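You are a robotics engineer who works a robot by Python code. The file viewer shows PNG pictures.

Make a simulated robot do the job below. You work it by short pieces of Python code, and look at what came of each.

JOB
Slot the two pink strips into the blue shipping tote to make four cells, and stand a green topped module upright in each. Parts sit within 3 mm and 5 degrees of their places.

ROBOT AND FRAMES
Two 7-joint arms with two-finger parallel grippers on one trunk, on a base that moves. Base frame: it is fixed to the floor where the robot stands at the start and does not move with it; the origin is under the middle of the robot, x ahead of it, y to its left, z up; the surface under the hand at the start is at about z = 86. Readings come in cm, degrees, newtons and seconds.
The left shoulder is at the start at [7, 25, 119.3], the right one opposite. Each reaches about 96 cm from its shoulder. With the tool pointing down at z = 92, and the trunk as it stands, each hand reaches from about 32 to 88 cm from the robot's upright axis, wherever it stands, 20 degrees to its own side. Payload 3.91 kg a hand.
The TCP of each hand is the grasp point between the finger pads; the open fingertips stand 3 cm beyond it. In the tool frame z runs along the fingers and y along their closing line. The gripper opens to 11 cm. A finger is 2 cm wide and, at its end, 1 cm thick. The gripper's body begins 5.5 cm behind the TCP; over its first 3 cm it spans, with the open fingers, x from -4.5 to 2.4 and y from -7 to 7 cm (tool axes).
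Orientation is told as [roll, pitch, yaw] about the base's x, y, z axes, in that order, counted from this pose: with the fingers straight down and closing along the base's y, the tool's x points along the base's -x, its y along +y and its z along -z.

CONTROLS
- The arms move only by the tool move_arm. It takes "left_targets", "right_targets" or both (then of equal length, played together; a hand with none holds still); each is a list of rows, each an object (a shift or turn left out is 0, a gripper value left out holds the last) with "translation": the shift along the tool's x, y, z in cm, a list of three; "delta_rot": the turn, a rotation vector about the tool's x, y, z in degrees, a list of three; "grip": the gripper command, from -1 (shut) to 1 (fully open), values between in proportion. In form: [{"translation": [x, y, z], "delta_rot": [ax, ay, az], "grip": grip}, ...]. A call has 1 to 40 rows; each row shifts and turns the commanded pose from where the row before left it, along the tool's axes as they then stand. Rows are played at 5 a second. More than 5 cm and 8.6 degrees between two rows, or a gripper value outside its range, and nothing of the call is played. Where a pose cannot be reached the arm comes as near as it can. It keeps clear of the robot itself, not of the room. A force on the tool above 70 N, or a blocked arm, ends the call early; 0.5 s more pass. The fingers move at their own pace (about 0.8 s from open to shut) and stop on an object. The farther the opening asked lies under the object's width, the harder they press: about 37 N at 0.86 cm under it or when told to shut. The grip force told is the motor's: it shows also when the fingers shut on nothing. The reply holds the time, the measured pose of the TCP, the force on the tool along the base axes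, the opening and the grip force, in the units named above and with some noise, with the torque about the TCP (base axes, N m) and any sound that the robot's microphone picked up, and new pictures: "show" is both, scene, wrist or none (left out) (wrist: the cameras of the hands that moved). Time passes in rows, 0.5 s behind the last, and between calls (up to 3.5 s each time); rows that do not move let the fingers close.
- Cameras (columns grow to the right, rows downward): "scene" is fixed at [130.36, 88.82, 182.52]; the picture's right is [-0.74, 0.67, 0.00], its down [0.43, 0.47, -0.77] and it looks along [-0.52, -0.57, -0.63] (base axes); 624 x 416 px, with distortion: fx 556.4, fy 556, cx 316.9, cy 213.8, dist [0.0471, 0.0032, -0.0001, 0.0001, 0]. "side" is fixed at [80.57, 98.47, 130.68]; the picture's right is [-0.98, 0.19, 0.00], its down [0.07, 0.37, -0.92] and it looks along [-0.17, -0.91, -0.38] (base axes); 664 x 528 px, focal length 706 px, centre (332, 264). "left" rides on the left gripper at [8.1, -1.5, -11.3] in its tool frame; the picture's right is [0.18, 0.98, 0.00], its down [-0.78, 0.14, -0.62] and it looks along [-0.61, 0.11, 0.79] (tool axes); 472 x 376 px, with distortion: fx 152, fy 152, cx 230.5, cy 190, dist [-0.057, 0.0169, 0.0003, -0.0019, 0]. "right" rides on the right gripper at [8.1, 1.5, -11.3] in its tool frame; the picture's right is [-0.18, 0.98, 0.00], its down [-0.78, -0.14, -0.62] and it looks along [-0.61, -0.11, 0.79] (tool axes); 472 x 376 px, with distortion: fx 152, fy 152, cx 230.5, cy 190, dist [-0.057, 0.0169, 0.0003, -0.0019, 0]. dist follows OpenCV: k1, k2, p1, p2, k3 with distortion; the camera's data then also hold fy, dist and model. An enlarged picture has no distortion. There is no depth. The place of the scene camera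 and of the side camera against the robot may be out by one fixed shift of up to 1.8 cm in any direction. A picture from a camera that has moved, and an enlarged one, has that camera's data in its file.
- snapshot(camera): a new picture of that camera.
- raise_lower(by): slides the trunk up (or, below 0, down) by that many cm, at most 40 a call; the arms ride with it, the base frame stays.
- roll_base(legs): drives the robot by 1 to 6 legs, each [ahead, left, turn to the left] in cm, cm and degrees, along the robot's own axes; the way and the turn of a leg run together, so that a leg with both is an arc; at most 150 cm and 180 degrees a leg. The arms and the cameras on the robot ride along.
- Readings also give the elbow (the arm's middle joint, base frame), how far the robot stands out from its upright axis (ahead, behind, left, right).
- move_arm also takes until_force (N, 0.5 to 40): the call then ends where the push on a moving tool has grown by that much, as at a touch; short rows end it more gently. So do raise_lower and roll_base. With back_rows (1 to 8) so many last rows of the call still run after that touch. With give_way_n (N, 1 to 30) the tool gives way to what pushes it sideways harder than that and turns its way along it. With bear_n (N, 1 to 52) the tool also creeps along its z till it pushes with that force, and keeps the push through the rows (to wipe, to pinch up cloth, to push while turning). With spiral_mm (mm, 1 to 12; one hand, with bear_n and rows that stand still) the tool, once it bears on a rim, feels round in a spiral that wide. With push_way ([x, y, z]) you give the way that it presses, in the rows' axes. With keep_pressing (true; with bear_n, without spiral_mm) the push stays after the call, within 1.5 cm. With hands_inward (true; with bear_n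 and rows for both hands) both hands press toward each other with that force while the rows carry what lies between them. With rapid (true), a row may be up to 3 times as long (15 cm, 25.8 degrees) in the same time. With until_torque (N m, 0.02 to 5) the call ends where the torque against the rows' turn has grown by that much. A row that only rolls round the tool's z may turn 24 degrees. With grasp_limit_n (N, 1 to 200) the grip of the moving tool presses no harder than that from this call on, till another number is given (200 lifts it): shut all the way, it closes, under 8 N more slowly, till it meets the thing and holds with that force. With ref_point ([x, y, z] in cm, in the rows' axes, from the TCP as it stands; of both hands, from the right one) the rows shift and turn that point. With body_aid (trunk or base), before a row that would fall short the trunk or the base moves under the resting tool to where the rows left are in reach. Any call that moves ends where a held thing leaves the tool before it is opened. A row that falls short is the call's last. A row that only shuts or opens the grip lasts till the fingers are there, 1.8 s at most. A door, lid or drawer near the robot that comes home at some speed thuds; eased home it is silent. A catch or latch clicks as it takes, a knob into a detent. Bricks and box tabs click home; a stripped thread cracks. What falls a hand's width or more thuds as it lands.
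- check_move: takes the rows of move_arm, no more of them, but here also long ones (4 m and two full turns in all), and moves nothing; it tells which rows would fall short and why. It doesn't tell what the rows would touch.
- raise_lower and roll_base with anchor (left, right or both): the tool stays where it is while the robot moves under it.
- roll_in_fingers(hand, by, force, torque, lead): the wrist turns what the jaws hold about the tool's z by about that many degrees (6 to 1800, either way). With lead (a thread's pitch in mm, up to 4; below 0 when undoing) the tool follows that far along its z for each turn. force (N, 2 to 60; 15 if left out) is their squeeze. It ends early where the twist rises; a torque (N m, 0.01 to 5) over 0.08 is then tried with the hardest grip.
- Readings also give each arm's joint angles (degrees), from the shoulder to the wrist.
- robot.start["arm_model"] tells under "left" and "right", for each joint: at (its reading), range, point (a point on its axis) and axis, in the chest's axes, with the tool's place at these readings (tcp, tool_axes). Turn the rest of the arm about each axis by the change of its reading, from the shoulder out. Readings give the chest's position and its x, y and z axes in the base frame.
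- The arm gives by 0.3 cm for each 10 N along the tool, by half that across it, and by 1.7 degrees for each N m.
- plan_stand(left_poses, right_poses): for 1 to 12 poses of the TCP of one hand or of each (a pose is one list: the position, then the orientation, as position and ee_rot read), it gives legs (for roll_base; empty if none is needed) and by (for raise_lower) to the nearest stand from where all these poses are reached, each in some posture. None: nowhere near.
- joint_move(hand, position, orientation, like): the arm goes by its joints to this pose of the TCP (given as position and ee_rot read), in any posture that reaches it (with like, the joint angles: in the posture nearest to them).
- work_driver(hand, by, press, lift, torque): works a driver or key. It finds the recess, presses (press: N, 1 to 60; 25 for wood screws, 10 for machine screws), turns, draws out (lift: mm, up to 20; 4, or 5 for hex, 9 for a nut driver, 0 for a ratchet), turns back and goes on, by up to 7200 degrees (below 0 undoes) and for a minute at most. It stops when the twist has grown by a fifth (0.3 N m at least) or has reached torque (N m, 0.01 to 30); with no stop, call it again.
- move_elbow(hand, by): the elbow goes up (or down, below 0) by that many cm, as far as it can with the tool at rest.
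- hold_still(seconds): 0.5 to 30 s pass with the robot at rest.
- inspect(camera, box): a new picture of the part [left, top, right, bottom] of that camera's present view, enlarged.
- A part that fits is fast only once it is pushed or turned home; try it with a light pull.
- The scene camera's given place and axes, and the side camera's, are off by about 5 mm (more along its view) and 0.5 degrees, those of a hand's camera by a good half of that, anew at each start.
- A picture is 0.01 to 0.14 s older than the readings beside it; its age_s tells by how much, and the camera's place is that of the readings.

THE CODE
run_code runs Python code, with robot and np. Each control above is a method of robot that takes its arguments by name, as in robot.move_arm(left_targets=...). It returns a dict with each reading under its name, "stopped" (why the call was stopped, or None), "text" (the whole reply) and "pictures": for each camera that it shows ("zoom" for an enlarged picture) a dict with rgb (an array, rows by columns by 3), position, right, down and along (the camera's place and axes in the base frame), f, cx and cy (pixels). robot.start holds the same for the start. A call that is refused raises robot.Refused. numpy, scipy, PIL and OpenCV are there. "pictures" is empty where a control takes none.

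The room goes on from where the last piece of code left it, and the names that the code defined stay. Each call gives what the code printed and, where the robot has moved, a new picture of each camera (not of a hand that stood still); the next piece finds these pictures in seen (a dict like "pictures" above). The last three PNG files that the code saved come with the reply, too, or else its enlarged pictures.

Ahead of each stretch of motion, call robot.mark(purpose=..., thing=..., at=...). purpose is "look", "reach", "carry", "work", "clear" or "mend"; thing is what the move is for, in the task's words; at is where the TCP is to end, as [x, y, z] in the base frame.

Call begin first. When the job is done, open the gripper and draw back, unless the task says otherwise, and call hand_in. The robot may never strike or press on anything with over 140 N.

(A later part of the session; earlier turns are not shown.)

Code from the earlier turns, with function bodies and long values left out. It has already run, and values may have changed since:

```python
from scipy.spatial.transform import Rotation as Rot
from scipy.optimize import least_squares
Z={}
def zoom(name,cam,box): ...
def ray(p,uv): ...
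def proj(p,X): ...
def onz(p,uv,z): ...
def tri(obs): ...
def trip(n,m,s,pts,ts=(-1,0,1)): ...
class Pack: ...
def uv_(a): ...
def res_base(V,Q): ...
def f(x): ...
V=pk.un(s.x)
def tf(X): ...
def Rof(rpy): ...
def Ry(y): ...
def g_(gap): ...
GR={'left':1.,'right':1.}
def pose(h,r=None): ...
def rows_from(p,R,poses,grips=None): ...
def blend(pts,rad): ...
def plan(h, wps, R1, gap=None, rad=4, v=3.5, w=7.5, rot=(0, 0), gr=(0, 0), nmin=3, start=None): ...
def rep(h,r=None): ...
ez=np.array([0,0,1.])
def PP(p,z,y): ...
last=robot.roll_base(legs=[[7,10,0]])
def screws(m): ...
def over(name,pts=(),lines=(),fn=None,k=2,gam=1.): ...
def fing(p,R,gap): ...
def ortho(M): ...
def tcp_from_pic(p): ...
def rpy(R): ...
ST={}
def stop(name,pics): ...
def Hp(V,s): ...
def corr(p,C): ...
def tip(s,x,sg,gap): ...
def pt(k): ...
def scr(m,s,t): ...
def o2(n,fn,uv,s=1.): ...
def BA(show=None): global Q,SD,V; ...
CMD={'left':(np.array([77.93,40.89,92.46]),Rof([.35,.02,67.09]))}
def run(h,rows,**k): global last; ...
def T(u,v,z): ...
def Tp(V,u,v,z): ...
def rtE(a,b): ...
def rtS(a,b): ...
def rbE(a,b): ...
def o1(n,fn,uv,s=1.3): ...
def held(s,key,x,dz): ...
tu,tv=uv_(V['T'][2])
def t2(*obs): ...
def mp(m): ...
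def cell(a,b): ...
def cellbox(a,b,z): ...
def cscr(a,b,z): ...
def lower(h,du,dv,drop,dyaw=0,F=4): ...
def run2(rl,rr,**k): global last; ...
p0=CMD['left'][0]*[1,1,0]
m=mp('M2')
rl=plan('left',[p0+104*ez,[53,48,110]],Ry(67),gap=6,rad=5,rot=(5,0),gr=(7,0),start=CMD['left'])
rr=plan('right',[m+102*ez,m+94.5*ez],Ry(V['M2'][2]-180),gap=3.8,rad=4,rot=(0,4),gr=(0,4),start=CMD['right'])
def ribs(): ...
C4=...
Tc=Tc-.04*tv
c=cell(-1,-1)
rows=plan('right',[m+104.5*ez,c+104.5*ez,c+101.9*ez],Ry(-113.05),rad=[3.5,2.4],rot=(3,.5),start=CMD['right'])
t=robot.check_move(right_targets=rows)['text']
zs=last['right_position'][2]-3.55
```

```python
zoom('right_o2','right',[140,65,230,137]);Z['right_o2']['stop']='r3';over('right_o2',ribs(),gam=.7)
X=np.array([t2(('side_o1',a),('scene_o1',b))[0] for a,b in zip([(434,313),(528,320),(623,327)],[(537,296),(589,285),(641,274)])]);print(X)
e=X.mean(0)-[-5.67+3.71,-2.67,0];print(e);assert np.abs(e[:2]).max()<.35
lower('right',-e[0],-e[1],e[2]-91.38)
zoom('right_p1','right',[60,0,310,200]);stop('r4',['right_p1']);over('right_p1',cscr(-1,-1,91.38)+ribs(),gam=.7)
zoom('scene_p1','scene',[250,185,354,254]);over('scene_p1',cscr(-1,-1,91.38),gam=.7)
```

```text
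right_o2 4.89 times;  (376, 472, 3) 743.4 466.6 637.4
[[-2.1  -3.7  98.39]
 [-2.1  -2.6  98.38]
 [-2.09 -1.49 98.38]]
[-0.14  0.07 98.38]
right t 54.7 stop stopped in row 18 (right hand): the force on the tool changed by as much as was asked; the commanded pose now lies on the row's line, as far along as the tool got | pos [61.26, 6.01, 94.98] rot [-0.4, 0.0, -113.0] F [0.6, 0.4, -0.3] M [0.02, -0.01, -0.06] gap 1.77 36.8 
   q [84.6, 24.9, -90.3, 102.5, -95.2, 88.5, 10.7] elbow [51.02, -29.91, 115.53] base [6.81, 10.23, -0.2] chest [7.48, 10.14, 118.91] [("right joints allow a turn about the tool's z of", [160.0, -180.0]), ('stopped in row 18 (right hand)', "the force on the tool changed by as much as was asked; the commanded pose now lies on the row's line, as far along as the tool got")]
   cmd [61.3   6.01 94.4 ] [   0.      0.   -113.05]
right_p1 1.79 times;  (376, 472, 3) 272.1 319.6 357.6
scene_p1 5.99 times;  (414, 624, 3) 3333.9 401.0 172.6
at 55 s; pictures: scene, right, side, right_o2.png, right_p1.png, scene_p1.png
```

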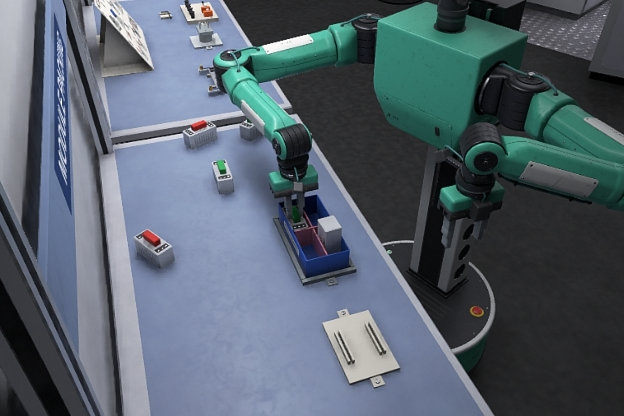

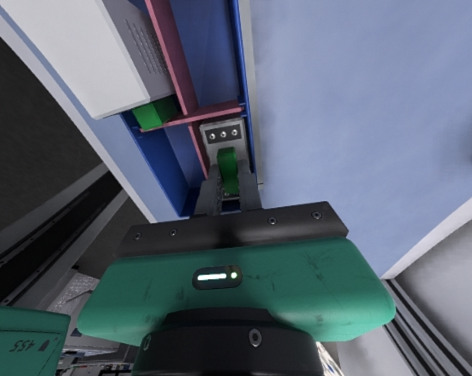

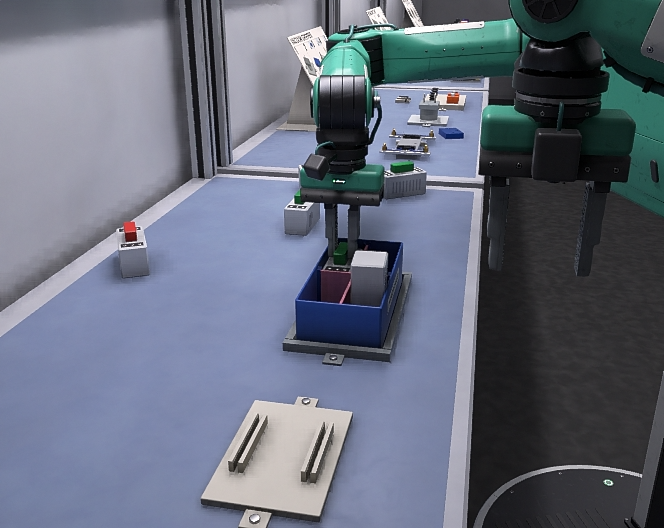

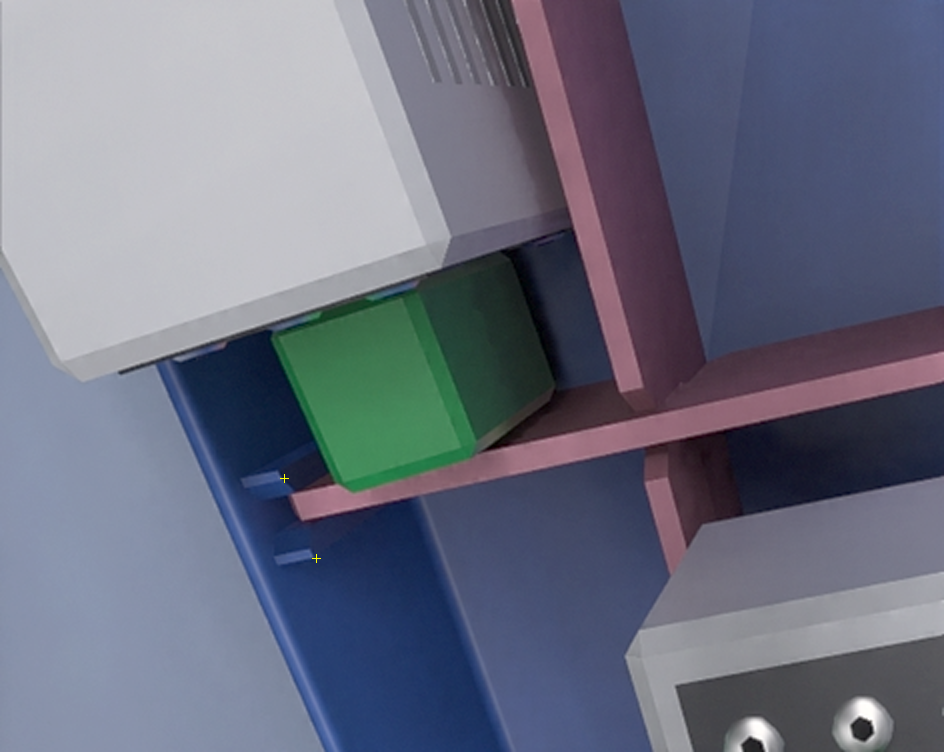

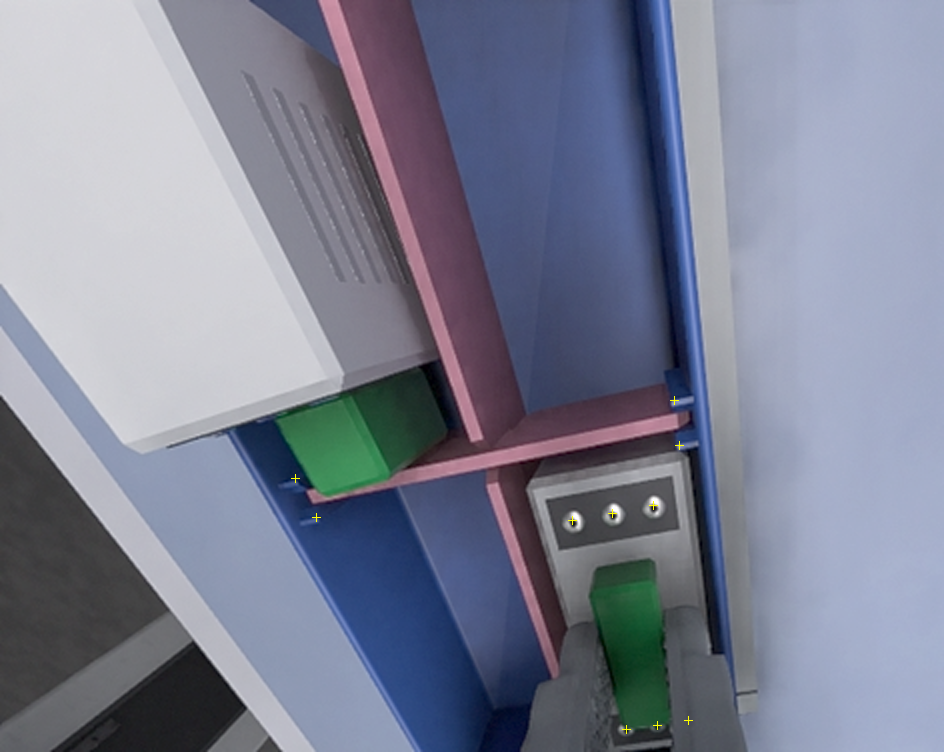

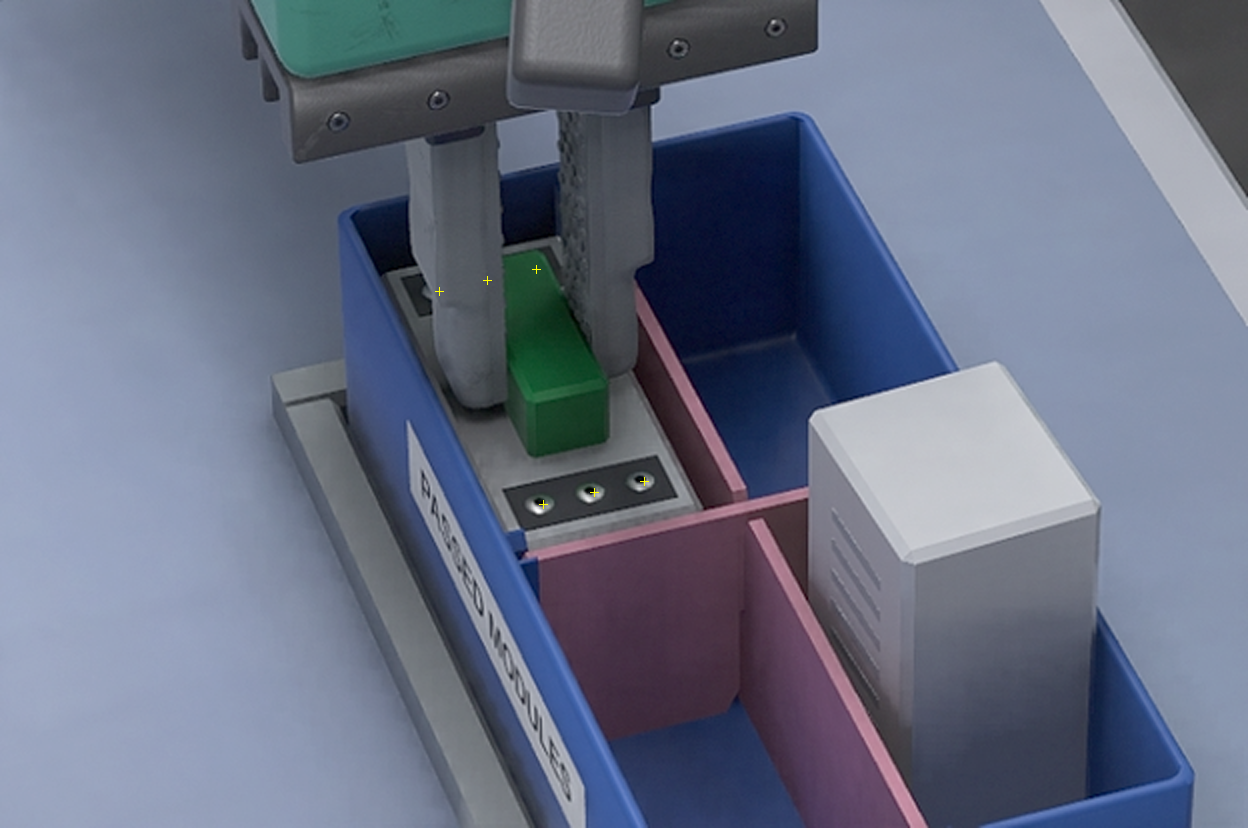

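```python
u1,v1=uv_(V['T'][2]+3.0)
face=T(4.52,2.83,0)-2.48*u1
th=58.
Rg=Rot.from_rotvec(np.radians(-th)*v1).as_matrix()@Ry(V['T'][2]+3-180)
tipc=face+2.9*u1+93.95*ez;pg=tipc-3*Rg[:,2]
print(tf(pg),Rg[:,2],Rg[:,0])
p0=CMD['right'][0]*[1,1,0]
pre=pg-4*u1+5.5*ez
psi=127.
Rm=Rot.from_rotvec(np.radians(psi-V['T'][2]-3)*ez).as_matrix()@Rot.from_rotvec(np.radians(90)*v1).as_matrix()
Rp=Rm@Rg;mc=face+2.48*u1+91.23*ez
spot=np.array([50,-10.5,0]);pp=spot+(86+2.48)*ez+Rm@(pg-mc);print(pp,Rp[:,2],Rm@-u1)
GR0=GR['right'];GR['right']=g_(2.4)
r1=plan('right',[p0+101*ez,pre,pg],Rg,gap=6.2,rad=[2.5,3],rot=(3,4.5),gr=(4,6),start=CMD['right'])
GR['right']=GR0
print(len(r1),[round(5.5*(r['grip']+1),2) for r in r1]);print(robot.check_move(right_targets=r1)['text'])
up=pg+.4*u1;up[2]=105.5
rest=rows_from(pg,Rg,[(up,Rg),(np.array([pp[0],pp[1],103]),Rp),(pp,Rp),(spot+94.35*ez,Ry(psi-180)),(spot+104*ez,Ry(psi-180)),(cell(1,-1)+104*ez,Ry(-113)),(cell(1,-1)+94.6*ez,Ry(-113))])
print(robot.check_move(right_targets=r1+rest)['text'])
# clearance of fingers and box along the approach
p,R=CMD['right']
for r in r1:
    p=p+R@np.array(r['translation']);R=R@Rot.from_rotvec(np.radians(r['delta_rot'])).as_matrix()
    print(tf(p+R@[-1,0,3]),tf(p+R@[1,0,3]),'box',tf(p+R@[-4.5,0,-5.5]),round(5.5*(r['grip']+1),1))
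capc=[face+a*u1+b*.9*v1+93.58*ez for a in(0,-1.83) for b in(-1,1)]+[face+a*u1+b*1.95*v1+96.11*ez for a in(.18,4.78) for b in(-1,1)]
over('right_o1',capc,gam=.7)
```

```text
[ 2.4   2.72 95.54] [ 0.29  0.8  -0.53] [0.18 0.5  0.85]
[47.41 -7.06 90.6 ] [ 0.32 -0.42 -0.85] [ 0. -0.  1.]
12 [2.4, 2.4, 2.72, 3.31, 3.95, 4.59, 5.21, 5.79, 6.2, 6.2, 6.2, 6.2]
every row is in reach
every row is in reach
[-6.53 -2.74 93.14] [-4.53 -2.74 93.14] box [-10.03  -2.74 101.64] 2.4
[-6.48 -2.74 95.28] [-4.48 -2.74 95.32] box [-10.13  -2.75 103.72] 2.4
[-5.92 -2.51 96.79] [-3.94 -2.49 97.08] box [-10.61  -2.57 104.69] 2.7
[-4.99 -1.8  97.59] [-3.06 -1.78 98.13] box [-10.66  -1.92 104.82] 3.3
[-3.94 -0.94 97.85] [-2.1  -0.91 98.64] box [-10.5   -1.11 104.29] 3.9
[-2.9  -0.08 97.93] [-1.18 -0.04 98.95] box [-10.24  -0.32 103.46] 4.6
[-1.85  0.77 98.  ] [-0.27  0.82 99.23] box [ -9.83   0.47 102.54] 5.2
[-0.69  1.59 97.91] [ 0.71  1.64 99.34] box [ -9.2    1.22 101.38] 5.8
[ 0.62  2.3  97.48] [ 1.83  2.35 99.08] box [-8.26  1.87 99.82] 6.2
[ 2.37  2.72 95.92] [ 3.42  2.77 97.61] box [-6.68  2.24 97.45] 6.2
[ 3.73  2.79 94.04] [ 4.79  2.84 95.74] box [-5.32  2.31 95.58] 6.2
[ 4.41  2.82 93.1 ] [ 5.47  2.88 94.8 ] box [-4.64  2.35 94.64] 6.2
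at 55 s; pictures: scene, side, right_o1.png
```

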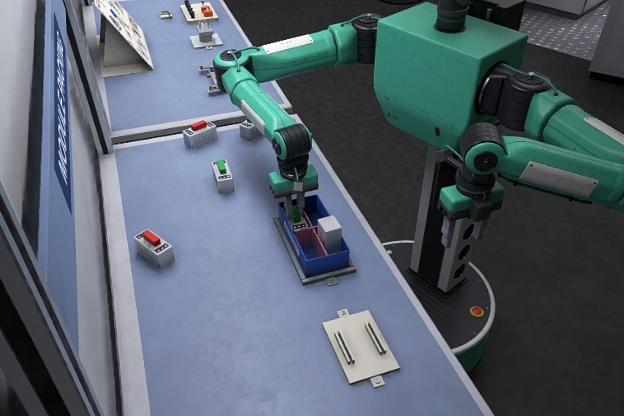

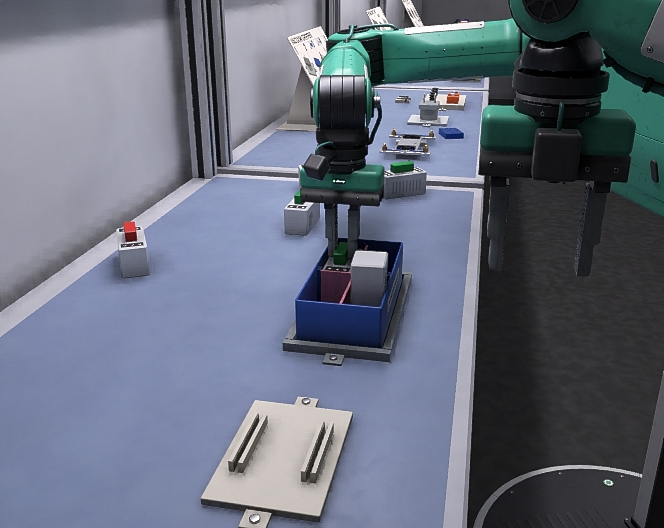

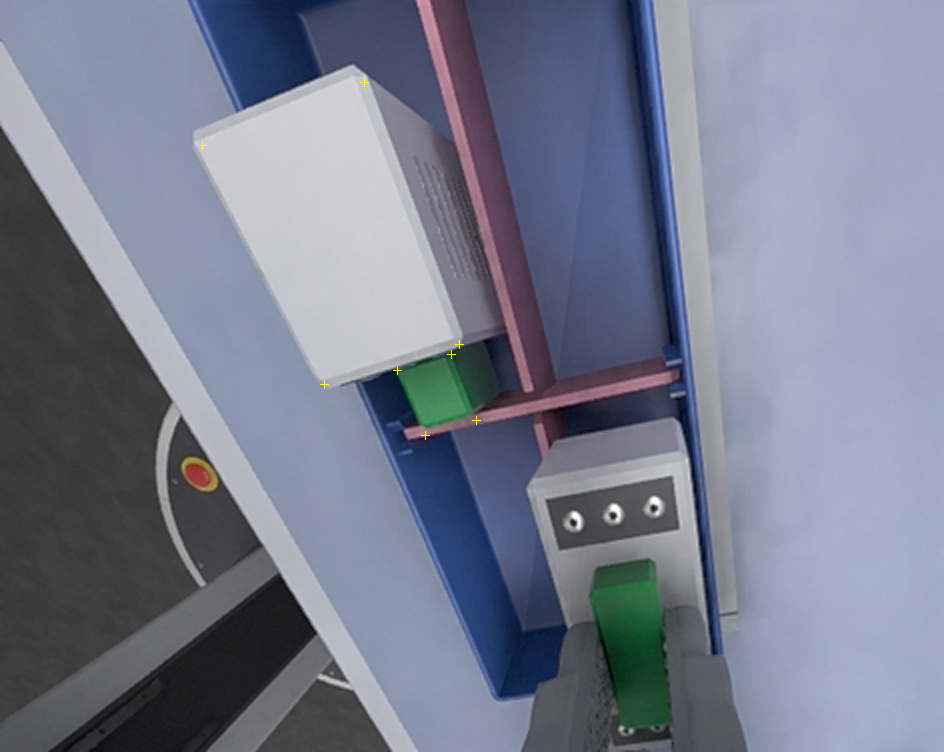

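```python
robot.mark(purpose='clear',thing='second green topped module',at=[float(x) for x in CMD['right'][0]])
run('right',[{'grip':g_(2.4)}]);assert last['right_finger_gap']>2.2
pre2=pg-2*u1+3.7*ez
r1=plan('right',[p0+101.5*ez,pre2-2*u1+2*ez,pre2],Rg,gap=6.2,rad=[2.5,2.5],rot=(3,.5),gr=(4,2),start=CMD['right'])
assert min(r['grip'] for r in r1)>=g_(2.39)
robot.mark(purpose='mend',thing='fallen green topped module',at=[float(x) for x in pg])
run('right',r1)
zoom('right_q1','right',[150,80,330,215]);stop('r5',['right_q1']);over('right_q1',capc,gam=.7);print(tf(ST['r5'][0]),tf(CMD['right'][0]))
zoom('side_q1','side',[305,200,425,310]);over('side_q1',capc+[CMD['right'][0]+Rg@[x,s*3.18,3] for x in(-.96,.96) for s in(-1,1)],gam=.7)
```

```text
right t 55.3 stop None | pos [61.17, 6.09, 95.02] rot [0.1, -0.4, -113.0] F [0.6, 0.3, 0.1] M [-0.01, -0.01, 0.05] gap 2.45 0.1 
   q [84.7, 24.7, -90.5, 102.6, -95.5, 88.7, 11.1] elbow [51.27, -29.63, 115.53] base [6.8, 10.23, -0.2] chest [7.48, 10.14, 118.91] [('left_mean force', [-0.09, -0.03, 0.46]), ('right_mean force', [-0.05, -0.02, -0.18]), ("right joints allow a turn about the tool's z of", [160.0, -180.0])]
   cmd [61.3   6.01 94.98] [   0.      0.   -113.05]
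right t 58.0 stop None | pos [58.57, 13.46, 99.25] rot [0.0, 58.0, -110.1] F [-0.5, 0.6, -0.2] M [-0.02, -0.01, 0.0] gap 6.19 0.1 
   q [64.7, 37.2, -76.6, 120.5, -121.4, 40.8, 14.9] elbow [44.53, -37.47, 105.01] base [6.81, 10.23, -0.2] chest [7.45, 10.12, 118.91] [("right joints allow a turn about the tool's z of", [200.0, -250.0])]
   cmd [58.69 13.57 99.24] [   0.     58.   -110.03]
right_q1 2.52 times;  (376, 472, 3) 382.4 209.2 300.6
[ 0.27  2.79 99.34] [ 0.4   2.61 99.24]
side_q1 4.80 times;  (528, 664, 3) 3388.6 173.6 307.2
at 58 s; pictures: scene, right, side, right_q1.png, side_q1.png
```

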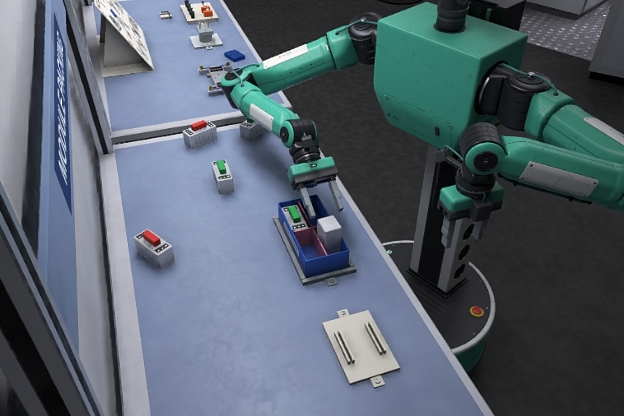

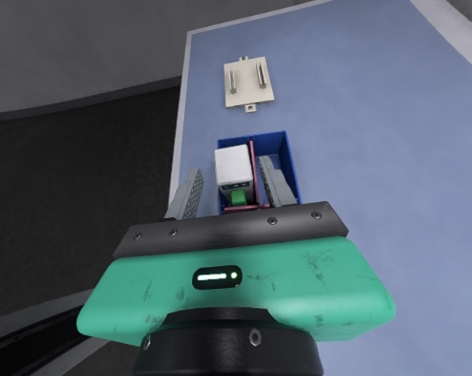

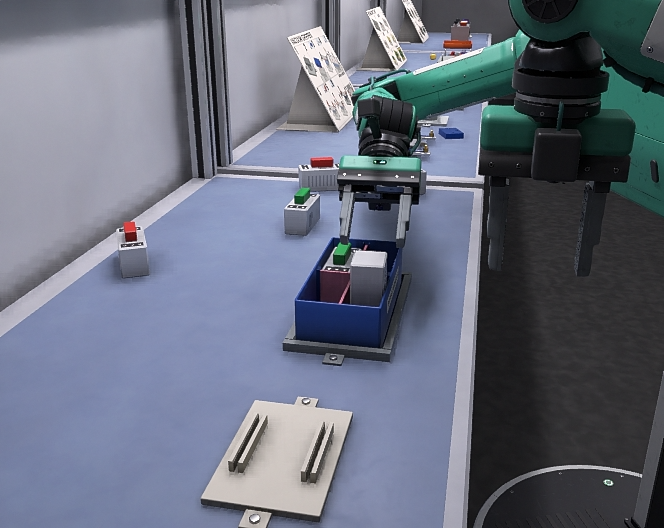

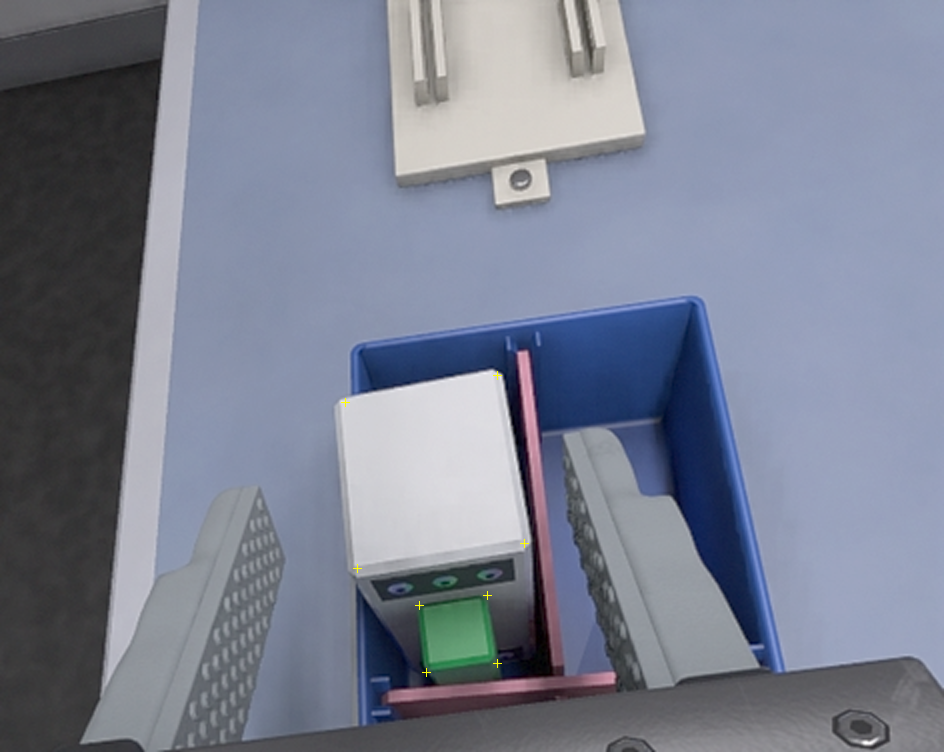

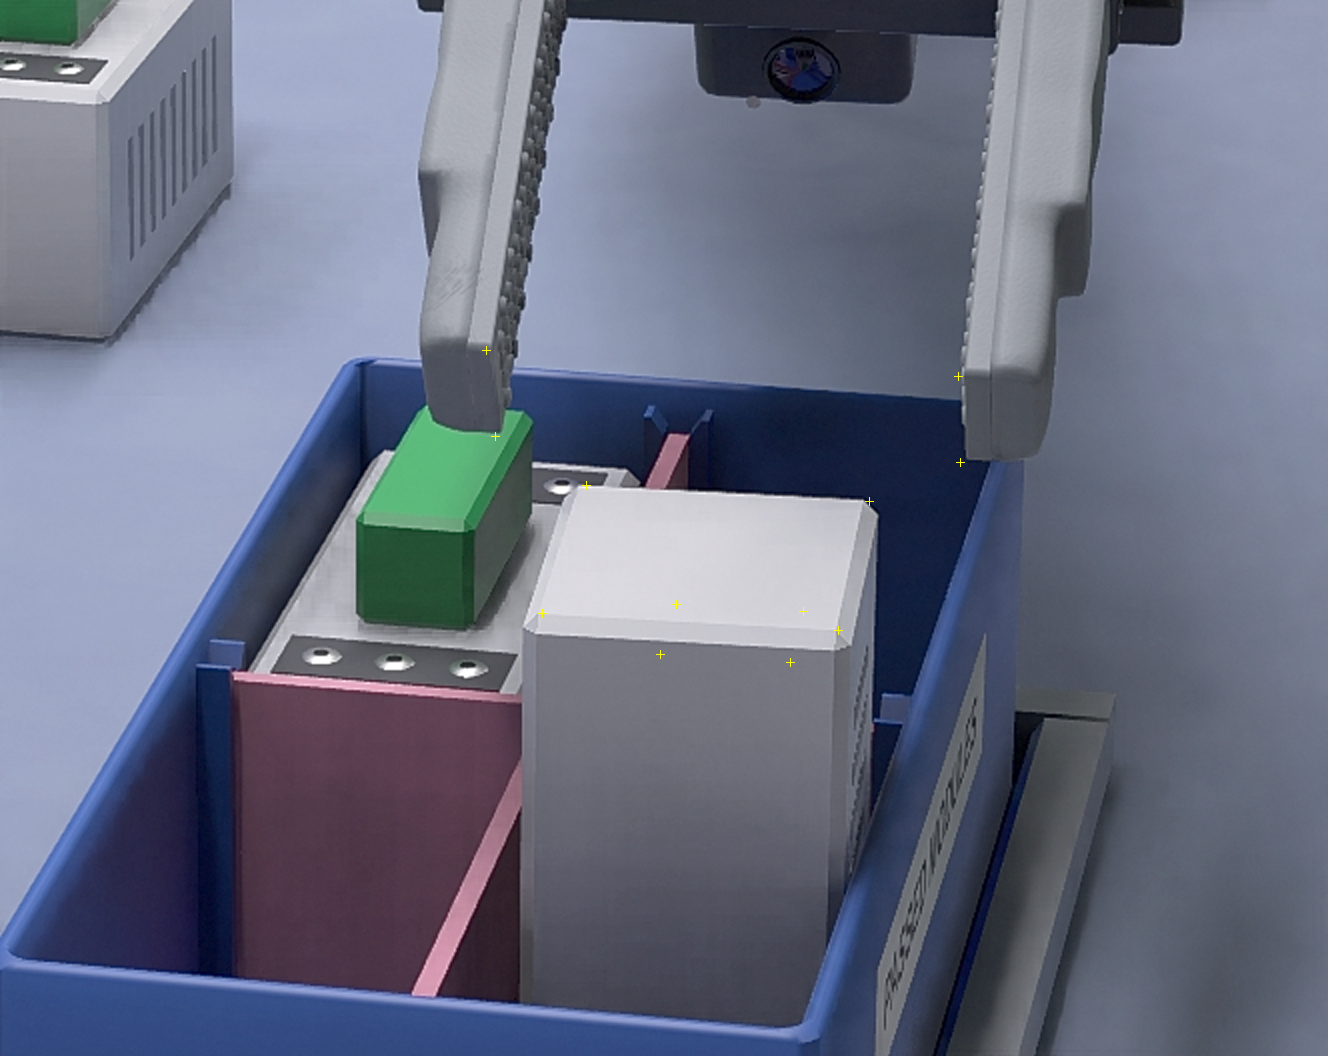

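```python
pg2=pg-.1*v1
run('right',plan('right',[pg2],Rg,v=1.6,start=CMD['right'])+[{'grip':-1}])
assert 3.8<last['right_finger_gap']<4.5 and not last['stopped'] and np.linalg.norm(last['right_contact_force'])<10
a_=pg2+.35*u1-.12*tv+.8*ez;b_=a_.copy();b_[2]=106
Rs=Rot.from_rotvec(np.radians(-1.5)*ez).as_matrix()@Rg
r2=rows_from(*CMD['right'],[(a_,Rs)])+plan('right',[b_,[pp[0],pp[1],104.5],pp+1.5*ez],Rp,rad=[3,6],rot=(8,4),v=3,start=(a_,Rs))
# lowest corner of the module along the way
cor=np.array([Rg.T@(mc+i*2.48*u1+j*2.12*v1+k*4.88*ez-pg) for i in(-1,1) for j in(-1,1) for k in(-1,1)])
p,R=CMD['right']
for r in r2:
    p=p+R@np.array(r['translation']);R=R@Rot.from_rotvec(np.radians(r['delta_rot'])).as_matrix();Wc=np.array([tf(p+R@c) for c in cor]);print(Wc.min(0),Wc.max(0)[:2])
t=robot.check_move(right_targets=r2)['text'];print(len(r2),t)
```

```text
right t 60.2 stop None | pos [59.38, 15.45, 95.56] rot [-0.1, 57.8, -110.1] F [-0.1, 0.4, 0.3] M [-0.02, 0.01, 0.02] gap 4.26 36.5 
   q [61.3, 34.0, -77.9, 116.2, -124.8, 39.0, 13.6] elbow [44.43, -35.63, 102.98] base [6.8, 10.23, -0.2] chest [7.44, 10.11, 118.91] [("right joints allow a turn about the tool's z of", [200.0, -250.0])]
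   cmd [59.47 15.41 95.54] [   0.     58.   -110.03]
[ 2.34  0.39 87.15] [7.41 4.76]
[ 2.34  0.39 88.11] [7.41 4.76]
[ 2.34  0.39 90.04] [7.41 4.76]
[ 2.34  0.39 92.93] [7.41 4.76]
[ 1.71  0.35 95.62] [6.96 4.84]
[-1.34  0.13 96.17] [4.77 5.26]
[-4.5  -0.16 95.68] [2.54 5.68]
[-7.45 -0.52 95.29] [0.48 6.05]
[-10.22  -0.91  95.02] [-1.47  6.37]
[-12.83  -1.32  94.87] [-3.38  6.65]
[-15.3   -1.72  94.85] [-5.27  6.87]
[-17.64  -2.12  94.95] [-7.17  7.03]
[-19.87  -2.5   95.18] [-9.1   7.15]
[-21.99  -2.84  95.53] [-11.08   7.23]
[-24.03  -3.13  95.98] [-13.13   7.26]
[-25.99  -3.38  96.35] [-15.24   7.25]
[-27.77  -3.57  96.33] [-17.32   7.19]
[-29.1   -3.73  95.68] [-19.08   7.08]
[-29.69  -3.88  94.42] [-20.21   6.88]
[-29.59  -4.03  92.74] [-20.7    6.63]
[-29.42  -4.09  90.39] [-20.87   6.48]
[-29.42  -4.09  88.46] [-20.87   6.48]
[-29.42  -4.09  87.5 ] [-20.87   6.48]
23 every row is in reach
at 60 s; pictures: scene, right, side
```

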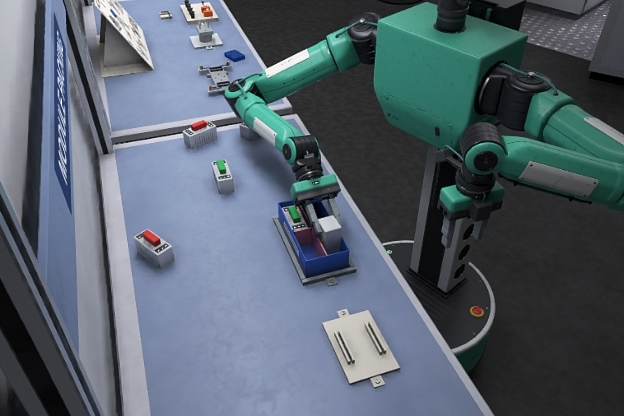

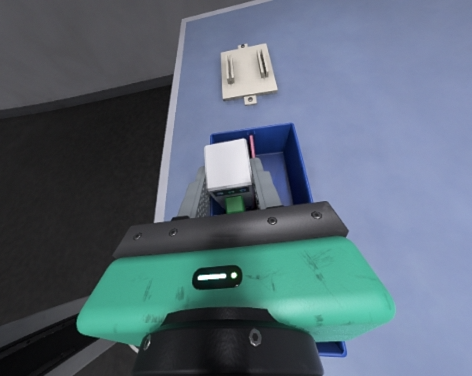

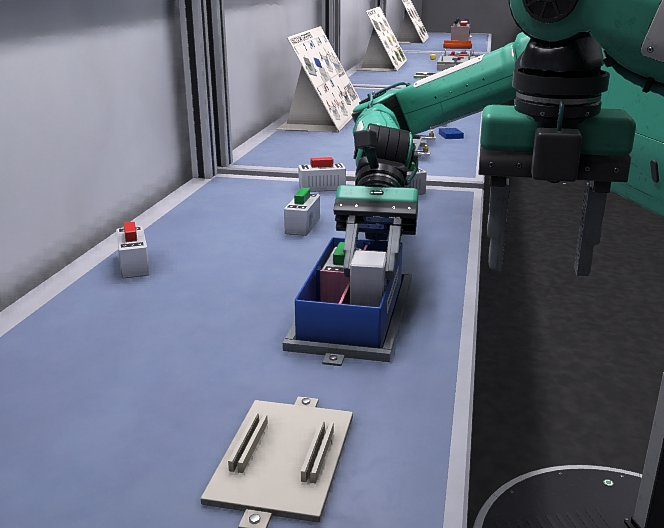

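```python
b_[2]=106.8
r2=rows_from(*CMD['right'],[(a_,Rs)])+plan('right',[b_,[pp[0],pp[1],105.5],pp+1.5*ez],Rp,rad=[3,6],rot=(8.5,4),v=3,start=(a_,Rs))
t=robot.check_move(right_targets=r2)['text'];print(len(r2),t);assert 'every row' in t and all('grip' not in r for r in r2)
robot.mark(purpose='mend',thing='fallen green topped module',at=[float(x) for x in pp])
run('right',r2)
p,R=CMD['right'];cw=[p+R@c for c in cor]
zoom('side_r1','side',[340,180,450,268]);over('side_r1',cw,gam=.7)
zoom('scene_r1','scene',[240,140,344,209]);over('scene_r1',cw,gam=.7)
```

```text
23 every row is in reach
right t 65.2 stop None | pos [47.22, -7.12, 92.08] rot [-0.1, -32.2, -53.0] F [-0.3, -0.2, -1.9] M [0.04, 0.0, 0.0] gap 4.26 37.0 
   q [97.4, 28.0, -118.6, 135.8, -113.7, 98.7, -16.7] elbow [50.15, -32.28, 122.56] base [6.8, 10.23, -0.2] chest [7.45, 10.11, 118.95] [("right joints allow a turn about the tool's z of", [190.0, -160.0])]
   cmd [47.41 -7.06 92.1 ] [  0. -32. -53.]
side_r1 6.00 times;  (528, 664, 3) 4235.8 -46.0 504.0
scene_r1 6.00 times;  (414, 624, 3) 3337.9 461.2 442.3
at 65 s; pictures: scene, right, side, side_r1.png, scene_r1.png
```

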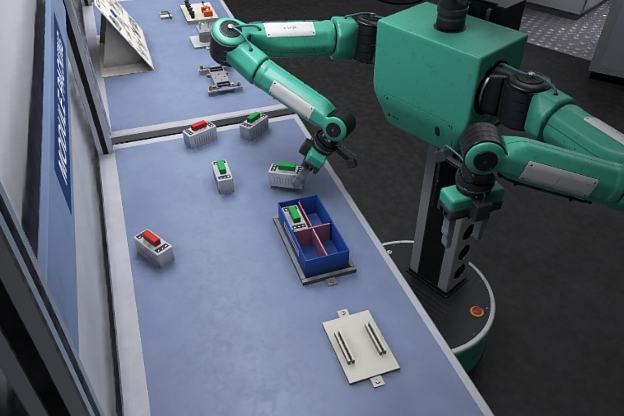

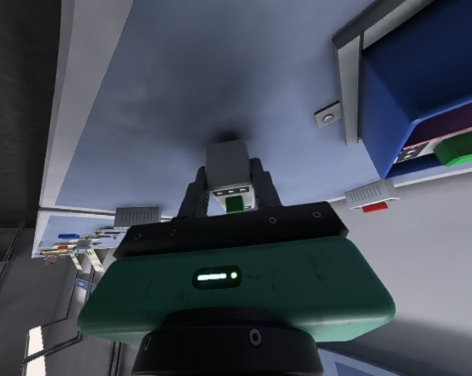

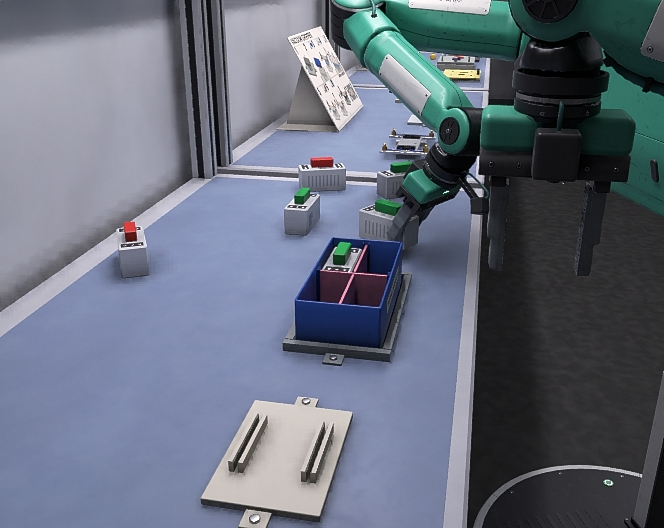

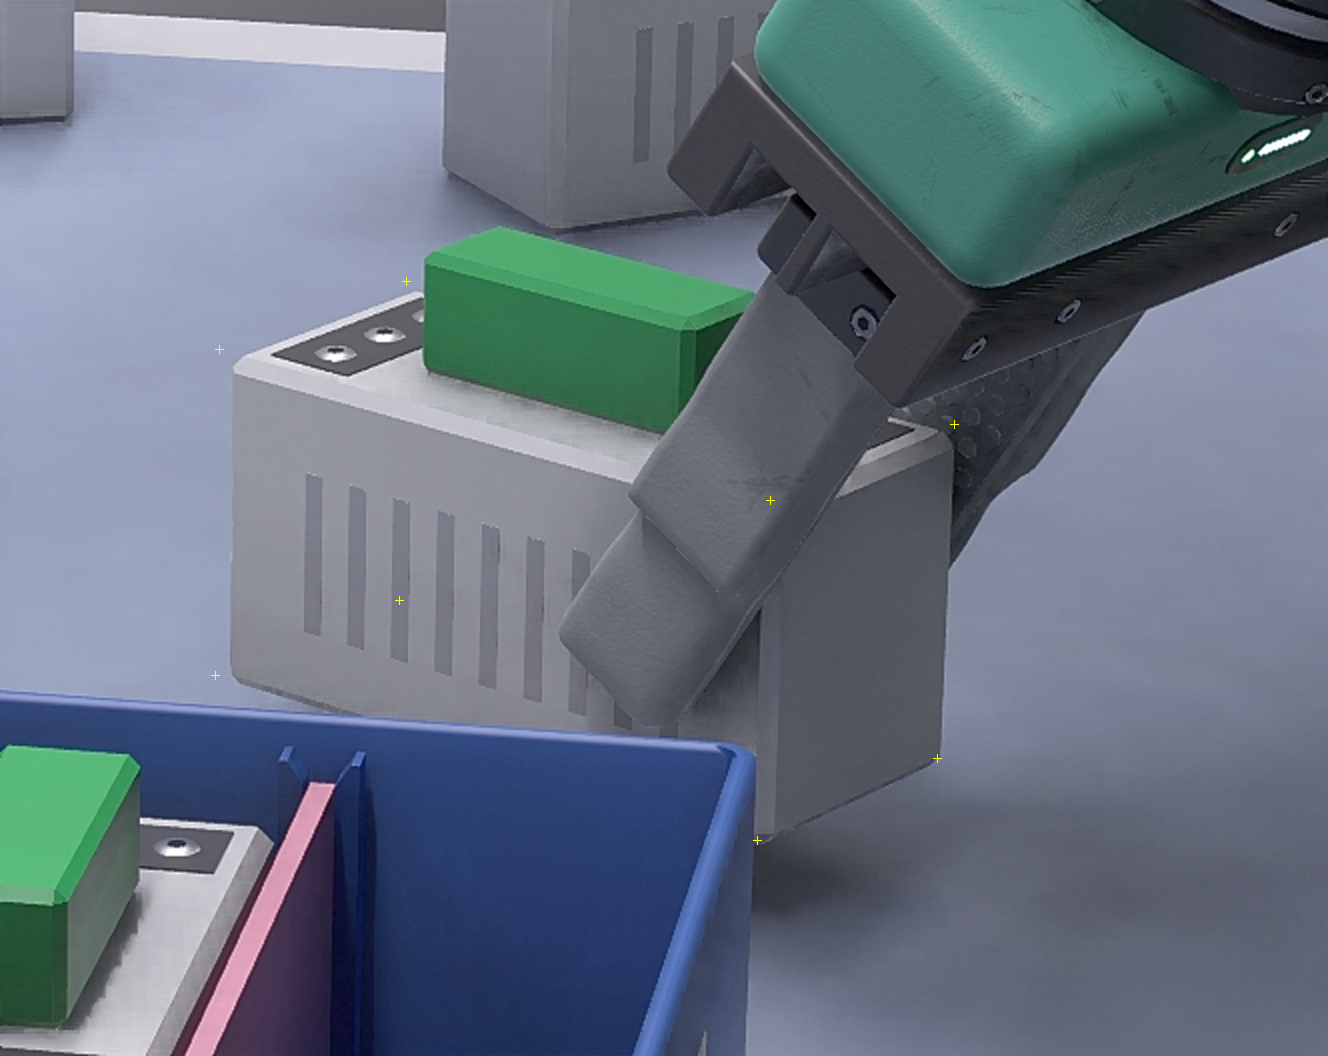

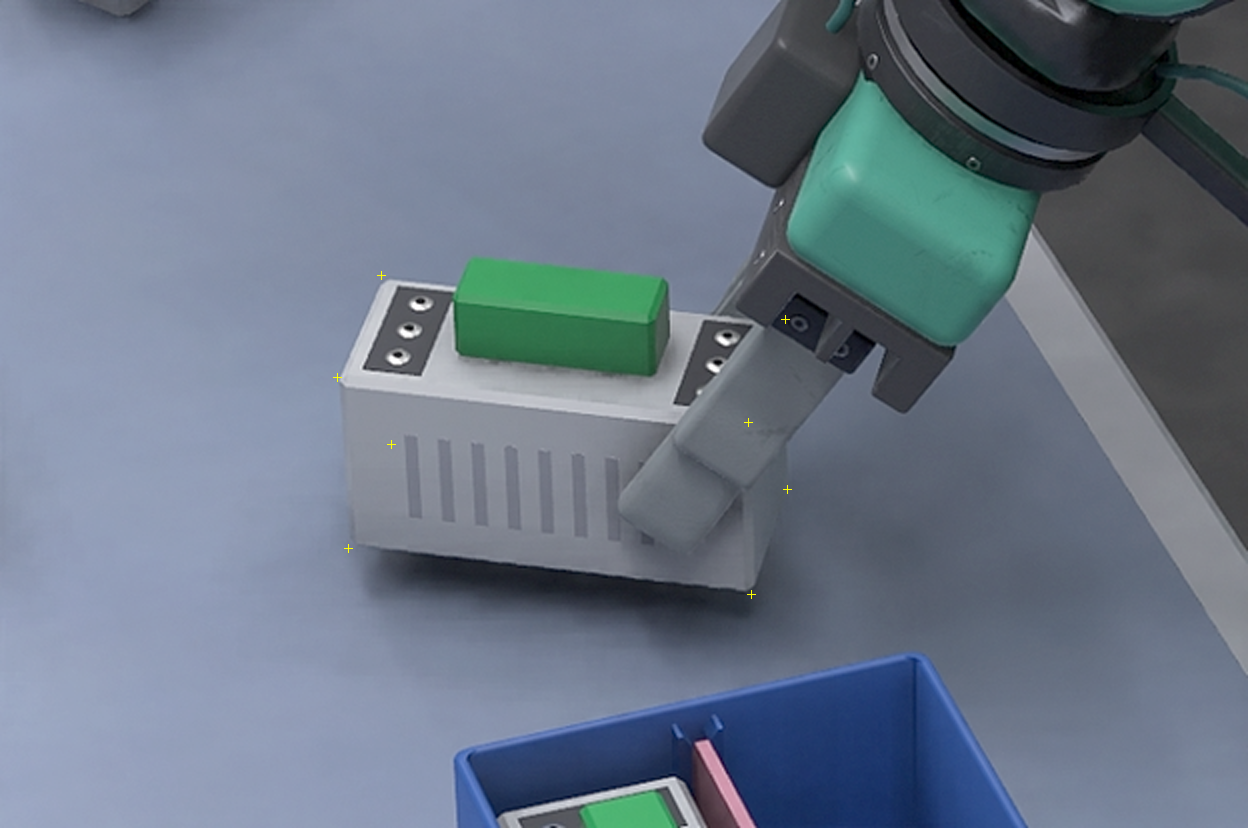

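```python
def fitmod(obs,x0):
    # obs: (picture, s, t, pixel in the doubled picture); gives x, y, yaw, screw height
    def f(x):
        u,v=uv_(x[2]);return np.concatenate([proj(corr(Z[n],V),np.array([x[0],x[1],x[3]])+s*3.71*u+t*1.1*v)[0]-(np.array(uv)+.5)/2 for n,s,t,uv in obs])
    s=least_squares(f,x0);return s.x,s.fun.std()
x,sd=fitmod([('scene_r1',-1,-1,(398,355)),('scene_r1',-1,0,(409,328)),('scene_r1',-1,1,(421,301)),('scene_r1',1,1,(727,336)),('scene_r1',1,0,(718,363)),('side_r1',-1,-1,(336,351)),('side_r1',-1,0,(384,332))],[50,-10.5,127,92.5]);print(x,sd)
assert np.hypot(x[0]-50,x[1]+10.5)<.6
lower('right',0,0,x[3]-91.03)
run('right',[{'grip':g_(5.6)}]);assert last['right_finger_gap']>5.3
m=np.array([x[0],x[1],0])
BIAS=np.array([.1,.08,-.05])
rows=plan('right',[m+94.4*ez+BIAS],Ry(x[2]-180),start=CMD['right'])
robot.mark(purpose='mend',thing='green topped module, gripped anew by its top',at=[float(m[0]),float(m[1]),94.4])
run('right',rows)
V['M1']=x[:3]
zoom('right_s1','right',[160,70,310,200]);stop('r6',['right_s1']);over('right_s1',screws('M1'));print(ST['r6'][0],rpy(ST['r6'][1]))
zoom('side_s1b','side',[340,180,450,268]);over('side_s1b',screws('M1'),gam=.7)
```

```text
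[ 49.86 -10.64 126.76  92.38] 0.23201247774899428
right t 67.2 stop stopped in row 8 (right hand): the force on the tool changed by as much as was asked; the commanded pose now lies on the row's line, as far along as the tool got | pos [47.22, -7.08, 90.72] rot [-0.1, -32.2, -53.0] F [-0.1, 0.2, -1.2] M [0.08, 0.0, 0.02] gap 4.26 36.5 
   q [95.9, 27.6, -119.7, 135.1, -115.5, 98.3, -16.2] elbow [50.26, -31.91, 121.64] base [6.8, 10.23, -0.2] chest [7.44, 10.11, 118.95] [("right joints allow a turn about the tool's z of", [200.0, -170.0]), ('stopped in row 8 (right hand)', "the force on the tool changed by as much as was asked; the commanded pose now lies on the row's line, as far along as the tool got")]
   cmd [47.41 -7.06 90.25] [  0. -32. -53.]
right t 67.9 stop None | pos [47.22, -7.13, 90.7] rot [-0.1, -32.2, -53.0] F [-0.4, -0.9, -0.2] M [0.02, 0.01, -0.02] gap 5.56 0.1 
   q [95.8, 27.6, -119.7, 135.1, -115.5, 98.3, -16.2] elbow [50.1, -31.78, 121.48] base [6.8, 10.23, -0.2] chest [7.4, 9.98, 118.86] [('left_mean force', [-0.32, -0.21, -0.09]), ('right_mean force', [0.07, -0.23, -0.43]), ("right joints allow a turn about the tool's z of", [200.0, -170.0])]
   cmd [47.41 -7.06 90.72] [  0. -32. -53.]
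right t 70.1 stop None | pos [49.72, -10.57, 94.22] rot [-0.1, -0.3, -53.5] F [-0.6, -0.3, -0.4] M [0.01, 0.01, 0.0] gap 5.56 0.1 
   q [98.5, 52.0, -109.8, 130.5, -95.0, 76.9, -48.1] elbow [40.22, -45.33, 121.85] base [6.8, 10.23, -0.2] chest [7.44, 10.15, 118.91] [("right joints allow a turn about the tool's z of", [220.0, -120.0])]
   cmd [ 49.96 -10.56  94.35] [ -0.    -0.   -53.24]
right_s1 2.78 times;  (376, 472, 3) 422.2 221.5 347.9
[ 49.75 -10.6   94.29] [ -0.02  -0.42 -53.45]
side_s1b 6.00 times;  (528, 664, 3) 4235.8 -46.0 504.0
at 70 s; pictures: scene, right, side, right_s1.png, side_s1b.png
```

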